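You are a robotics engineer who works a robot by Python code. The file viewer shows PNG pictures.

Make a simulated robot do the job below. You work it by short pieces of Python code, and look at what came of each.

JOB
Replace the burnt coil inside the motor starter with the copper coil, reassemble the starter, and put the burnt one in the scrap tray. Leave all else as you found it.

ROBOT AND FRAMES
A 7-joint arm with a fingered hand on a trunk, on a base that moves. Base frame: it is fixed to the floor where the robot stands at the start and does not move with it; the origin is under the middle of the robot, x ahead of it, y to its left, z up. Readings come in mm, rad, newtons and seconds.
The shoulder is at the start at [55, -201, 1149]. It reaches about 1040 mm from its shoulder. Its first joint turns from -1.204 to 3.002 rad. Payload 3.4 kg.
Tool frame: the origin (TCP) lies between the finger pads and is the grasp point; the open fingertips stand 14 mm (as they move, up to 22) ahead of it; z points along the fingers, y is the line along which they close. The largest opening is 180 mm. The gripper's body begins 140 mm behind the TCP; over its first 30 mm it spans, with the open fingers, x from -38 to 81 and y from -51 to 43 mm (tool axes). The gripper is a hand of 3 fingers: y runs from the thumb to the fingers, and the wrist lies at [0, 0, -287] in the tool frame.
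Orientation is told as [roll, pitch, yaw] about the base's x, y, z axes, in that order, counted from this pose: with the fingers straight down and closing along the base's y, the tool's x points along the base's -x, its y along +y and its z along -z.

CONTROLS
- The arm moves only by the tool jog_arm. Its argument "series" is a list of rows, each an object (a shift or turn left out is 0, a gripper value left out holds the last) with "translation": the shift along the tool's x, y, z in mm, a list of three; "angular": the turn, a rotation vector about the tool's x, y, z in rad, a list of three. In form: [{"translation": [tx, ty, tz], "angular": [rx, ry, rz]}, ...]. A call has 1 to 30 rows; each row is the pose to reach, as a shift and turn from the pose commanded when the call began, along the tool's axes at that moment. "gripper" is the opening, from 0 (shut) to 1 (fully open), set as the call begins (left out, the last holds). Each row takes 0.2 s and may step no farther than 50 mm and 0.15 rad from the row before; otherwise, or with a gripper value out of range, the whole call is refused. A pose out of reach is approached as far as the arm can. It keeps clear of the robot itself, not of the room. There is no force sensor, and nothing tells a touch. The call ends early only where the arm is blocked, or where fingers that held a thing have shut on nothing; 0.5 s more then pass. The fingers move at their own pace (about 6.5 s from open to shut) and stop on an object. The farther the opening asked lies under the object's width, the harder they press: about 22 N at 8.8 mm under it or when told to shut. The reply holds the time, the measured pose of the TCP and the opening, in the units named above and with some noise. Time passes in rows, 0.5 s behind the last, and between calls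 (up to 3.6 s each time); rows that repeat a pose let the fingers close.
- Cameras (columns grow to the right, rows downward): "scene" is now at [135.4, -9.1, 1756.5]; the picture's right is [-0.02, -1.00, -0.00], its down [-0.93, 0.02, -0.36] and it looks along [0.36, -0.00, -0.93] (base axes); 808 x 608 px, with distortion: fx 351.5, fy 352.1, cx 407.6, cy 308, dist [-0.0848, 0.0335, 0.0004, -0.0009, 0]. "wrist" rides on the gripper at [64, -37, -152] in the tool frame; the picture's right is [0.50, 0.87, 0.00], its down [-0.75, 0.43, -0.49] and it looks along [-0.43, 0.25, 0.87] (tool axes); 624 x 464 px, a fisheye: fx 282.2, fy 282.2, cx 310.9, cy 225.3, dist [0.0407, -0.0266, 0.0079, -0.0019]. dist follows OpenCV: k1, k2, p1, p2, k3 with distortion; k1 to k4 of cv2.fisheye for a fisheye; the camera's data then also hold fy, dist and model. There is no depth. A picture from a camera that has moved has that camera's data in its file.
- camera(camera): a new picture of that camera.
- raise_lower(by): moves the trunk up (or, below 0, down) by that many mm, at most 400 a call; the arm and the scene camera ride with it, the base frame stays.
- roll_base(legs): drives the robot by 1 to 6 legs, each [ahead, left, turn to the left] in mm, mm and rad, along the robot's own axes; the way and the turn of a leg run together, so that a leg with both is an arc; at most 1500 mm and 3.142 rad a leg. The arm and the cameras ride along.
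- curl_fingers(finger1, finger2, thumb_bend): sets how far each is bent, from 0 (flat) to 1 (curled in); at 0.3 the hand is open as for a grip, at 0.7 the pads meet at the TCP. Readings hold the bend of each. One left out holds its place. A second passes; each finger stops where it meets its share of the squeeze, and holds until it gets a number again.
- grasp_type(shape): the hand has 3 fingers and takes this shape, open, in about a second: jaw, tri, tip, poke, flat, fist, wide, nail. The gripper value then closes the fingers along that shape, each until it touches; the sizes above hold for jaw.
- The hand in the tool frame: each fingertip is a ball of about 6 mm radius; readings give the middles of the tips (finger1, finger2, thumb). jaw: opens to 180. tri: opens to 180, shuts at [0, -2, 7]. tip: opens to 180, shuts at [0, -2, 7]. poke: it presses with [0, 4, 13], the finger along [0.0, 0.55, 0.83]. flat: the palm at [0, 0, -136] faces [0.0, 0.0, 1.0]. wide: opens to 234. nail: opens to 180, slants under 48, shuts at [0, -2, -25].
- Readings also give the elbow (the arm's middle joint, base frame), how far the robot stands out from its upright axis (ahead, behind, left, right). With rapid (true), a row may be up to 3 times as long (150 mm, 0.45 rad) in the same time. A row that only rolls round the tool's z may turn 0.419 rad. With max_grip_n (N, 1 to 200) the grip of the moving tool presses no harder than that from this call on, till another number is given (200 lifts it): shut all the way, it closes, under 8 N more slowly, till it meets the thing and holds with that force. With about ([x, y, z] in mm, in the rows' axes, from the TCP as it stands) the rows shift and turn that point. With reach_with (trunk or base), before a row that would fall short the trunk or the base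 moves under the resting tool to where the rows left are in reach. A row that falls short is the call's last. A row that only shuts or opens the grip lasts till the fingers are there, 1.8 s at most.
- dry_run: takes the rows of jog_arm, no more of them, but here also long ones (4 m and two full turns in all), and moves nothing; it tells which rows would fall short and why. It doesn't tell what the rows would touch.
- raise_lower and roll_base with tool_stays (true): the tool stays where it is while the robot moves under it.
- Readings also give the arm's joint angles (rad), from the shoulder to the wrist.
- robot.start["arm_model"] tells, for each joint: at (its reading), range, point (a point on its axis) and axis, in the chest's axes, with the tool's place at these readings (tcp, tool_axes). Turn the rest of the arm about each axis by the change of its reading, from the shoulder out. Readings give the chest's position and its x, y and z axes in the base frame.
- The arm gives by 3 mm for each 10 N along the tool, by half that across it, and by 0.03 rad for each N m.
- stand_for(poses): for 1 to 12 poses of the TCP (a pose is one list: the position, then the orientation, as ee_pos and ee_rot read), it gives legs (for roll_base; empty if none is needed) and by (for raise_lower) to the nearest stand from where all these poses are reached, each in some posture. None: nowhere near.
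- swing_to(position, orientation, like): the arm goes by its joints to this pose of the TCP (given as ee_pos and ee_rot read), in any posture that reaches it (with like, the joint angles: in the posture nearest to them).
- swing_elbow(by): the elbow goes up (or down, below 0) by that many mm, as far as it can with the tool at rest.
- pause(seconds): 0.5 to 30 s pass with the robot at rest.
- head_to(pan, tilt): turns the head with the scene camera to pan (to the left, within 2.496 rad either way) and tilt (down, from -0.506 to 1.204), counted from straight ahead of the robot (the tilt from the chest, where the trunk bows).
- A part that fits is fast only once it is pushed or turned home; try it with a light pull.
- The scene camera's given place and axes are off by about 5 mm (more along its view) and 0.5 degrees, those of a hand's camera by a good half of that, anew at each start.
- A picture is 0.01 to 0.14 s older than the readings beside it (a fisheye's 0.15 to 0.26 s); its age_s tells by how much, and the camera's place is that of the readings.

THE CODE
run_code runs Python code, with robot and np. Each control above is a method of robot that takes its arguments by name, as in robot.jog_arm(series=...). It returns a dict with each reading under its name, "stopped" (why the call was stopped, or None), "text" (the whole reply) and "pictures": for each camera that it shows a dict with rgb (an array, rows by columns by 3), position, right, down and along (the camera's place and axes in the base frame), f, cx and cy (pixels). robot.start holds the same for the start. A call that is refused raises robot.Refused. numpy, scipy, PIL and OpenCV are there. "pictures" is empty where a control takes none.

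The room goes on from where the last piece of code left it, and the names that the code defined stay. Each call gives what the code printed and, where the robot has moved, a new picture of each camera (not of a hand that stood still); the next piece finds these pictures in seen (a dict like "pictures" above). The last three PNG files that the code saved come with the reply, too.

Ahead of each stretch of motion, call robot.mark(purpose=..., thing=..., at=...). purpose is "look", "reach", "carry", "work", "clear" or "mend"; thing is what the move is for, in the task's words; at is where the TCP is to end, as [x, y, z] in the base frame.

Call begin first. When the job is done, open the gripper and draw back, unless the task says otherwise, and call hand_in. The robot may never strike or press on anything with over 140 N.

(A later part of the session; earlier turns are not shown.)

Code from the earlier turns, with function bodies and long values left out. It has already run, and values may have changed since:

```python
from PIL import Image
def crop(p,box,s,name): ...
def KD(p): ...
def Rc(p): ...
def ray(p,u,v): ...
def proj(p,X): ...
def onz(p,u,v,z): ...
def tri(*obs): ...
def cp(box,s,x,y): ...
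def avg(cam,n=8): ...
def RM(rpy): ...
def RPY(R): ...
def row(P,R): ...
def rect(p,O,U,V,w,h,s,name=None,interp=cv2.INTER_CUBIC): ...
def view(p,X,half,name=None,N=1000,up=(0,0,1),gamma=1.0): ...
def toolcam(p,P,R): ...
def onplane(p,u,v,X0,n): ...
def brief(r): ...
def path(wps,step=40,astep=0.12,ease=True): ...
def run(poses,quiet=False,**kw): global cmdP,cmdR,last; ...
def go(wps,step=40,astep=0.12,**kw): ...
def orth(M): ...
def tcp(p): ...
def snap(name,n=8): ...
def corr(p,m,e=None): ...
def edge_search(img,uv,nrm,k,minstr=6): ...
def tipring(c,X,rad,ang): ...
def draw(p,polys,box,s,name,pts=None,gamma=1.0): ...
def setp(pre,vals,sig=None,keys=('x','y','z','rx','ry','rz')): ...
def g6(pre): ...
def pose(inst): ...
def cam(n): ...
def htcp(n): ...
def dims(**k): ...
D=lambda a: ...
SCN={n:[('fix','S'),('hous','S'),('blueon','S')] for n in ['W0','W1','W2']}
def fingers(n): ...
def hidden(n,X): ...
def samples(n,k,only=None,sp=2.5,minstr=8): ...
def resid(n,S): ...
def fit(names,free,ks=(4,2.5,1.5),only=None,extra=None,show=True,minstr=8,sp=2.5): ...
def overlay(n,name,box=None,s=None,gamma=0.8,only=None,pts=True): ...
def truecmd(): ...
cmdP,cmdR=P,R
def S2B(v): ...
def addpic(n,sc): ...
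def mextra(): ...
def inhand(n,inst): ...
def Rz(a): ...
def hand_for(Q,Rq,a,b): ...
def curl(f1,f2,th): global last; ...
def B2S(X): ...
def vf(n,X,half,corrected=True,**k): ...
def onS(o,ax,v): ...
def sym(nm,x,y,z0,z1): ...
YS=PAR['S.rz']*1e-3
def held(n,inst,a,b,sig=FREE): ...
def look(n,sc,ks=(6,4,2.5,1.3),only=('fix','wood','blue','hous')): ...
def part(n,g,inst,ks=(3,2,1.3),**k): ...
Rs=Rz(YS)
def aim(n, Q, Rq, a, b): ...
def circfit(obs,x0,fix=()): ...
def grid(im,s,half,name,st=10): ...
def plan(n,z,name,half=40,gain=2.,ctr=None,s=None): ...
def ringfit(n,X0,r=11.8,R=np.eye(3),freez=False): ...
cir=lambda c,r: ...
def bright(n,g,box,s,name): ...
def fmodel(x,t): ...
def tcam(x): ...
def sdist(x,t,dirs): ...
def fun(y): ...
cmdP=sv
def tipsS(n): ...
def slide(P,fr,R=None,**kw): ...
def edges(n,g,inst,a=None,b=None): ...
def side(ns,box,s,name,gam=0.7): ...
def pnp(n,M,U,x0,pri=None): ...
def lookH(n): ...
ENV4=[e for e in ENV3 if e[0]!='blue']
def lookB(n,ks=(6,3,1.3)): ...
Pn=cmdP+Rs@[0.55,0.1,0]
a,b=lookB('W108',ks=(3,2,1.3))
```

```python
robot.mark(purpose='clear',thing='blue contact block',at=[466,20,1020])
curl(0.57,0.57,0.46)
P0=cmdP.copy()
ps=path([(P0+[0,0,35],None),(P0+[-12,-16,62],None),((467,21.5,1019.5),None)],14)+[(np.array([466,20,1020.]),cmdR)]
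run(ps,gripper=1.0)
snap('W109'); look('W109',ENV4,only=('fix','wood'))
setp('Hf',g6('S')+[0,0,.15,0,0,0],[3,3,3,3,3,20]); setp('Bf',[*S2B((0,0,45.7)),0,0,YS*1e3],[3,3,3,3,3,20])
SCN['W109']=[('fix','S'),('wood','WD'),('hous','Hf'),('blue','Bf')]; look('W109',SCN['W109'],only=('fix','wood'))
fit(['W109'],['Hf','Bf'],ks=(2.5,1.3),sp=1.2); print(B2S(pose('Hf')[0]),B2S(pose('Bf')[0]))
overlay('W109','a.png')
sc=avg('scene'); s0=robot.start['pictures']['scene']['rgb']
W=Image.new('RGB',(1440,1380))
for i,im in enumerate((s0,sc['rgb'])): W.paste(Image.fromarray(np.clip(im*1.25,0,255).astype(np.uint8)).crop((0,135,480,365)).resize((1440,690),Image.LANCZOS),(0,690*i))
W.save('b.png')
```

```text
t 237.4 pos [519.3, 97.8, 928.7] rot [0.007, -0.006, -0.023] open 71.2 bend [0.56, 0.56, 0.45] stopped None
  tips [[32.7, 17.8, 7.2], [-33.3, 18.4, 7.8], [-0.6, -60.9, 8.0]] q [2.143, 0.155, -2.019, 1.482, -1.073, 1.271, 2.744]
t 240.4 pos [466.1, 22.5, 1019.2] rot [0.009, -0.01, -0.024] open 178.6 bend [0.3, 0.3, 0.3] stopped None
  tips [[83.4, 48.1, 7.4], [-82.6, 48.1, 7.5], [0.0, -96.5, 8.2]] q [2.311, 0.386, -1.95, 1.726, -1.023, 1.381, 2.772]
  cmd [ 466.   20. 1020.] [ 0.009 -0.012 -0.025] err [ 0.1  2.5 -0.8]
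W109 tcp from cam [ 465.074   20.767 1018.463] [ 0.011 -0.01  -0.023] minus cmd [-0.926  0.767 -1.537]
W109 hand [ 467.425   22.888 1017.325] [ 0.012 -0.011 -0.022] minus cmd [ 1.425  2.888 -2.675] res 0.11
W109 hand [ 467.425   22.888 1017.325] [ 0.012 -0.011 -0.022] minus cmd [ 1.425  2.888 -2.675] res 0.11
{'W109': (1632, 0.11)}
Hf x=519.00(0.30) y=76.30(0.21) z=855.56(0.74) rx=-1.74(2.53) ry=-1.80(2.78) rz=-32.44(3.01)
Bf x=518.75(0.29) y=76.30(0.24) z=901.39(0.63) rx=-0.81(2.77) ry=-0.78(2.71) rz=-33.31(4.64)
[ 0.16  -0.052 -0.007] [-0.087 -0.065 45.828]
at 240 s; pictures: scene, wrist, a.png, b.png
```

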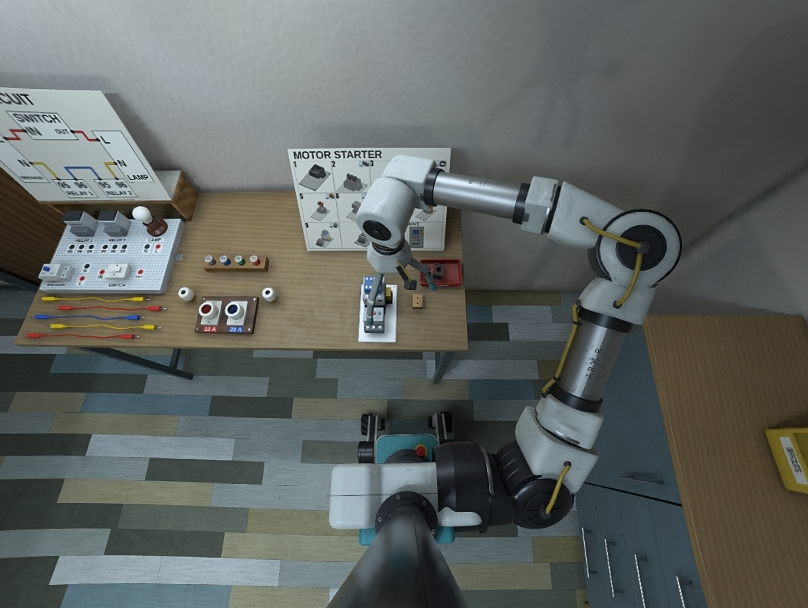

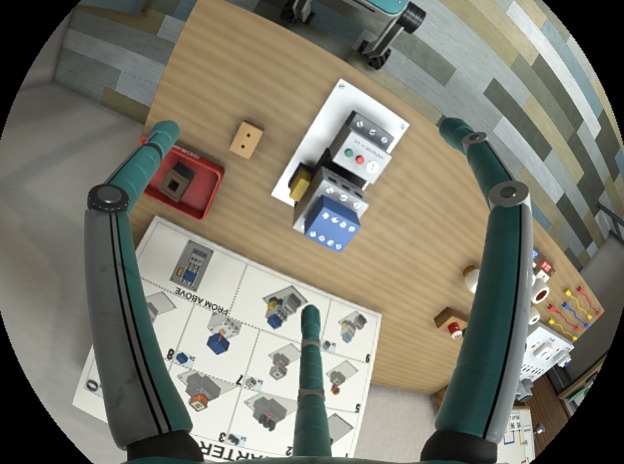

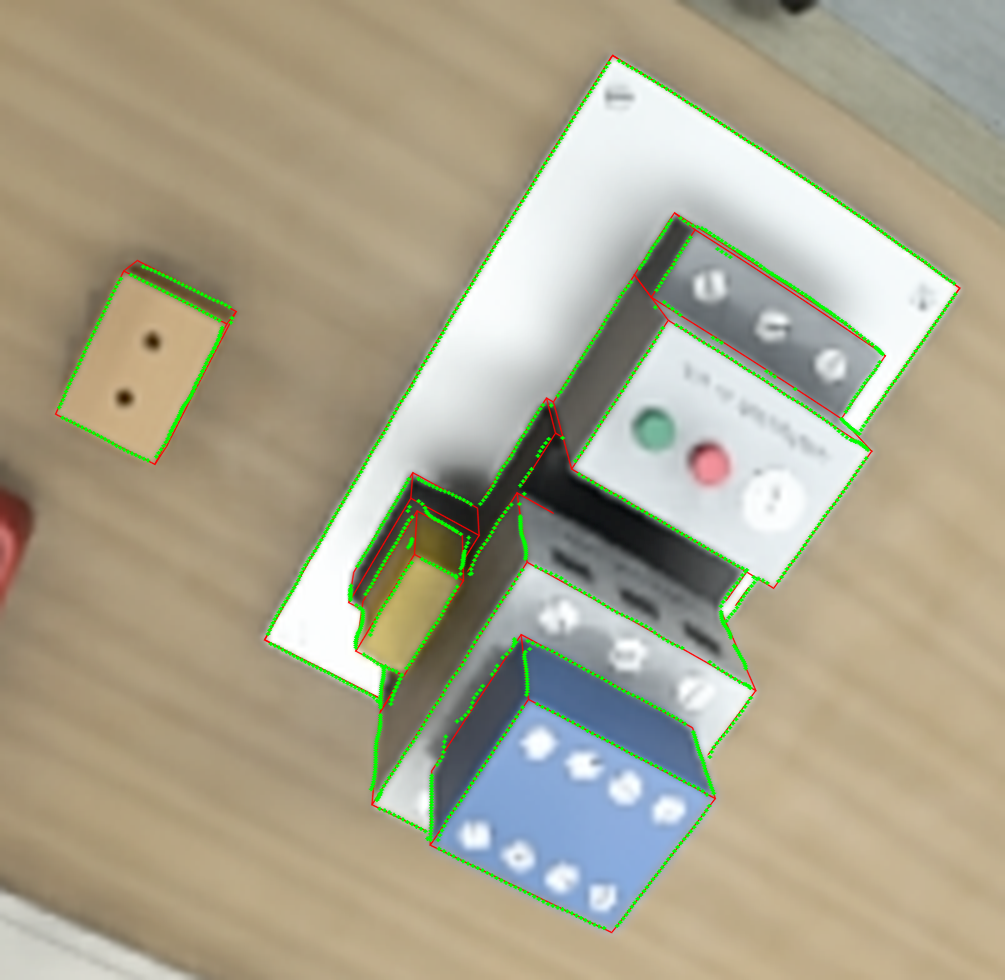

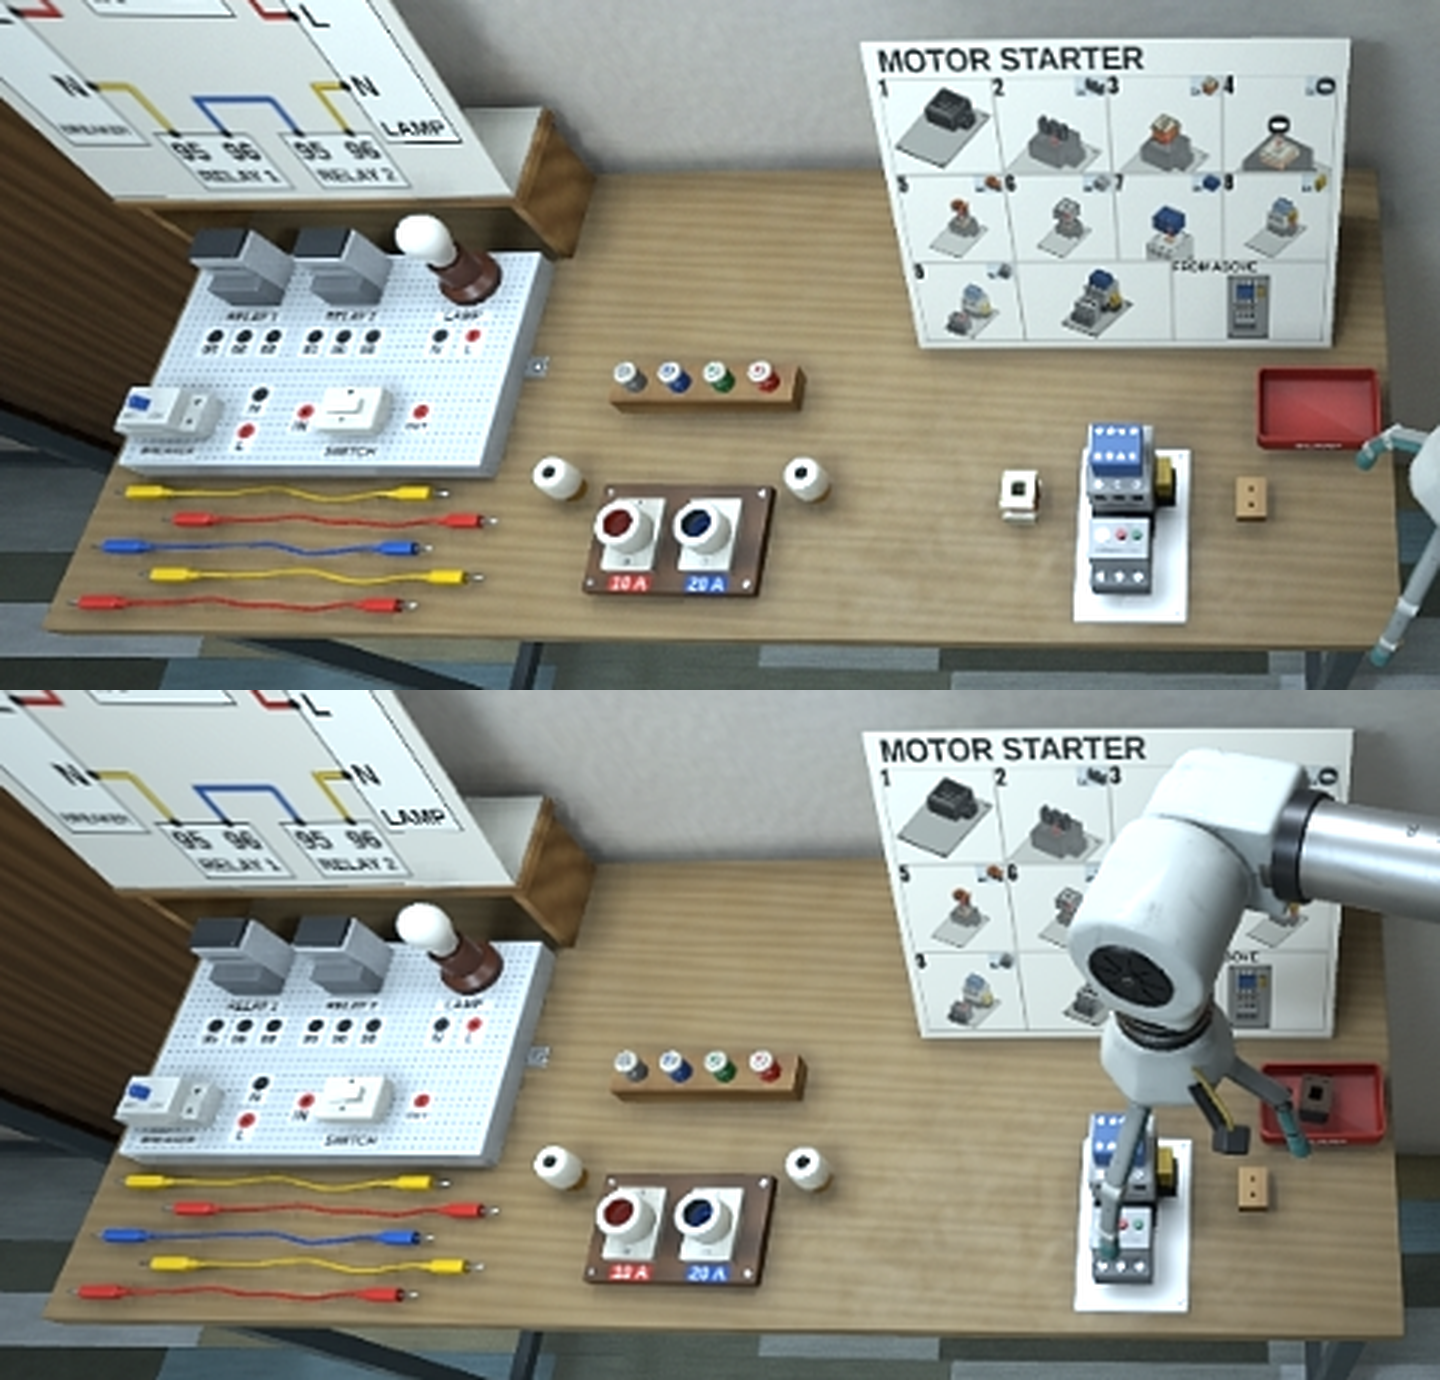

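Request:
hand_in()

```text
Handed in.
```

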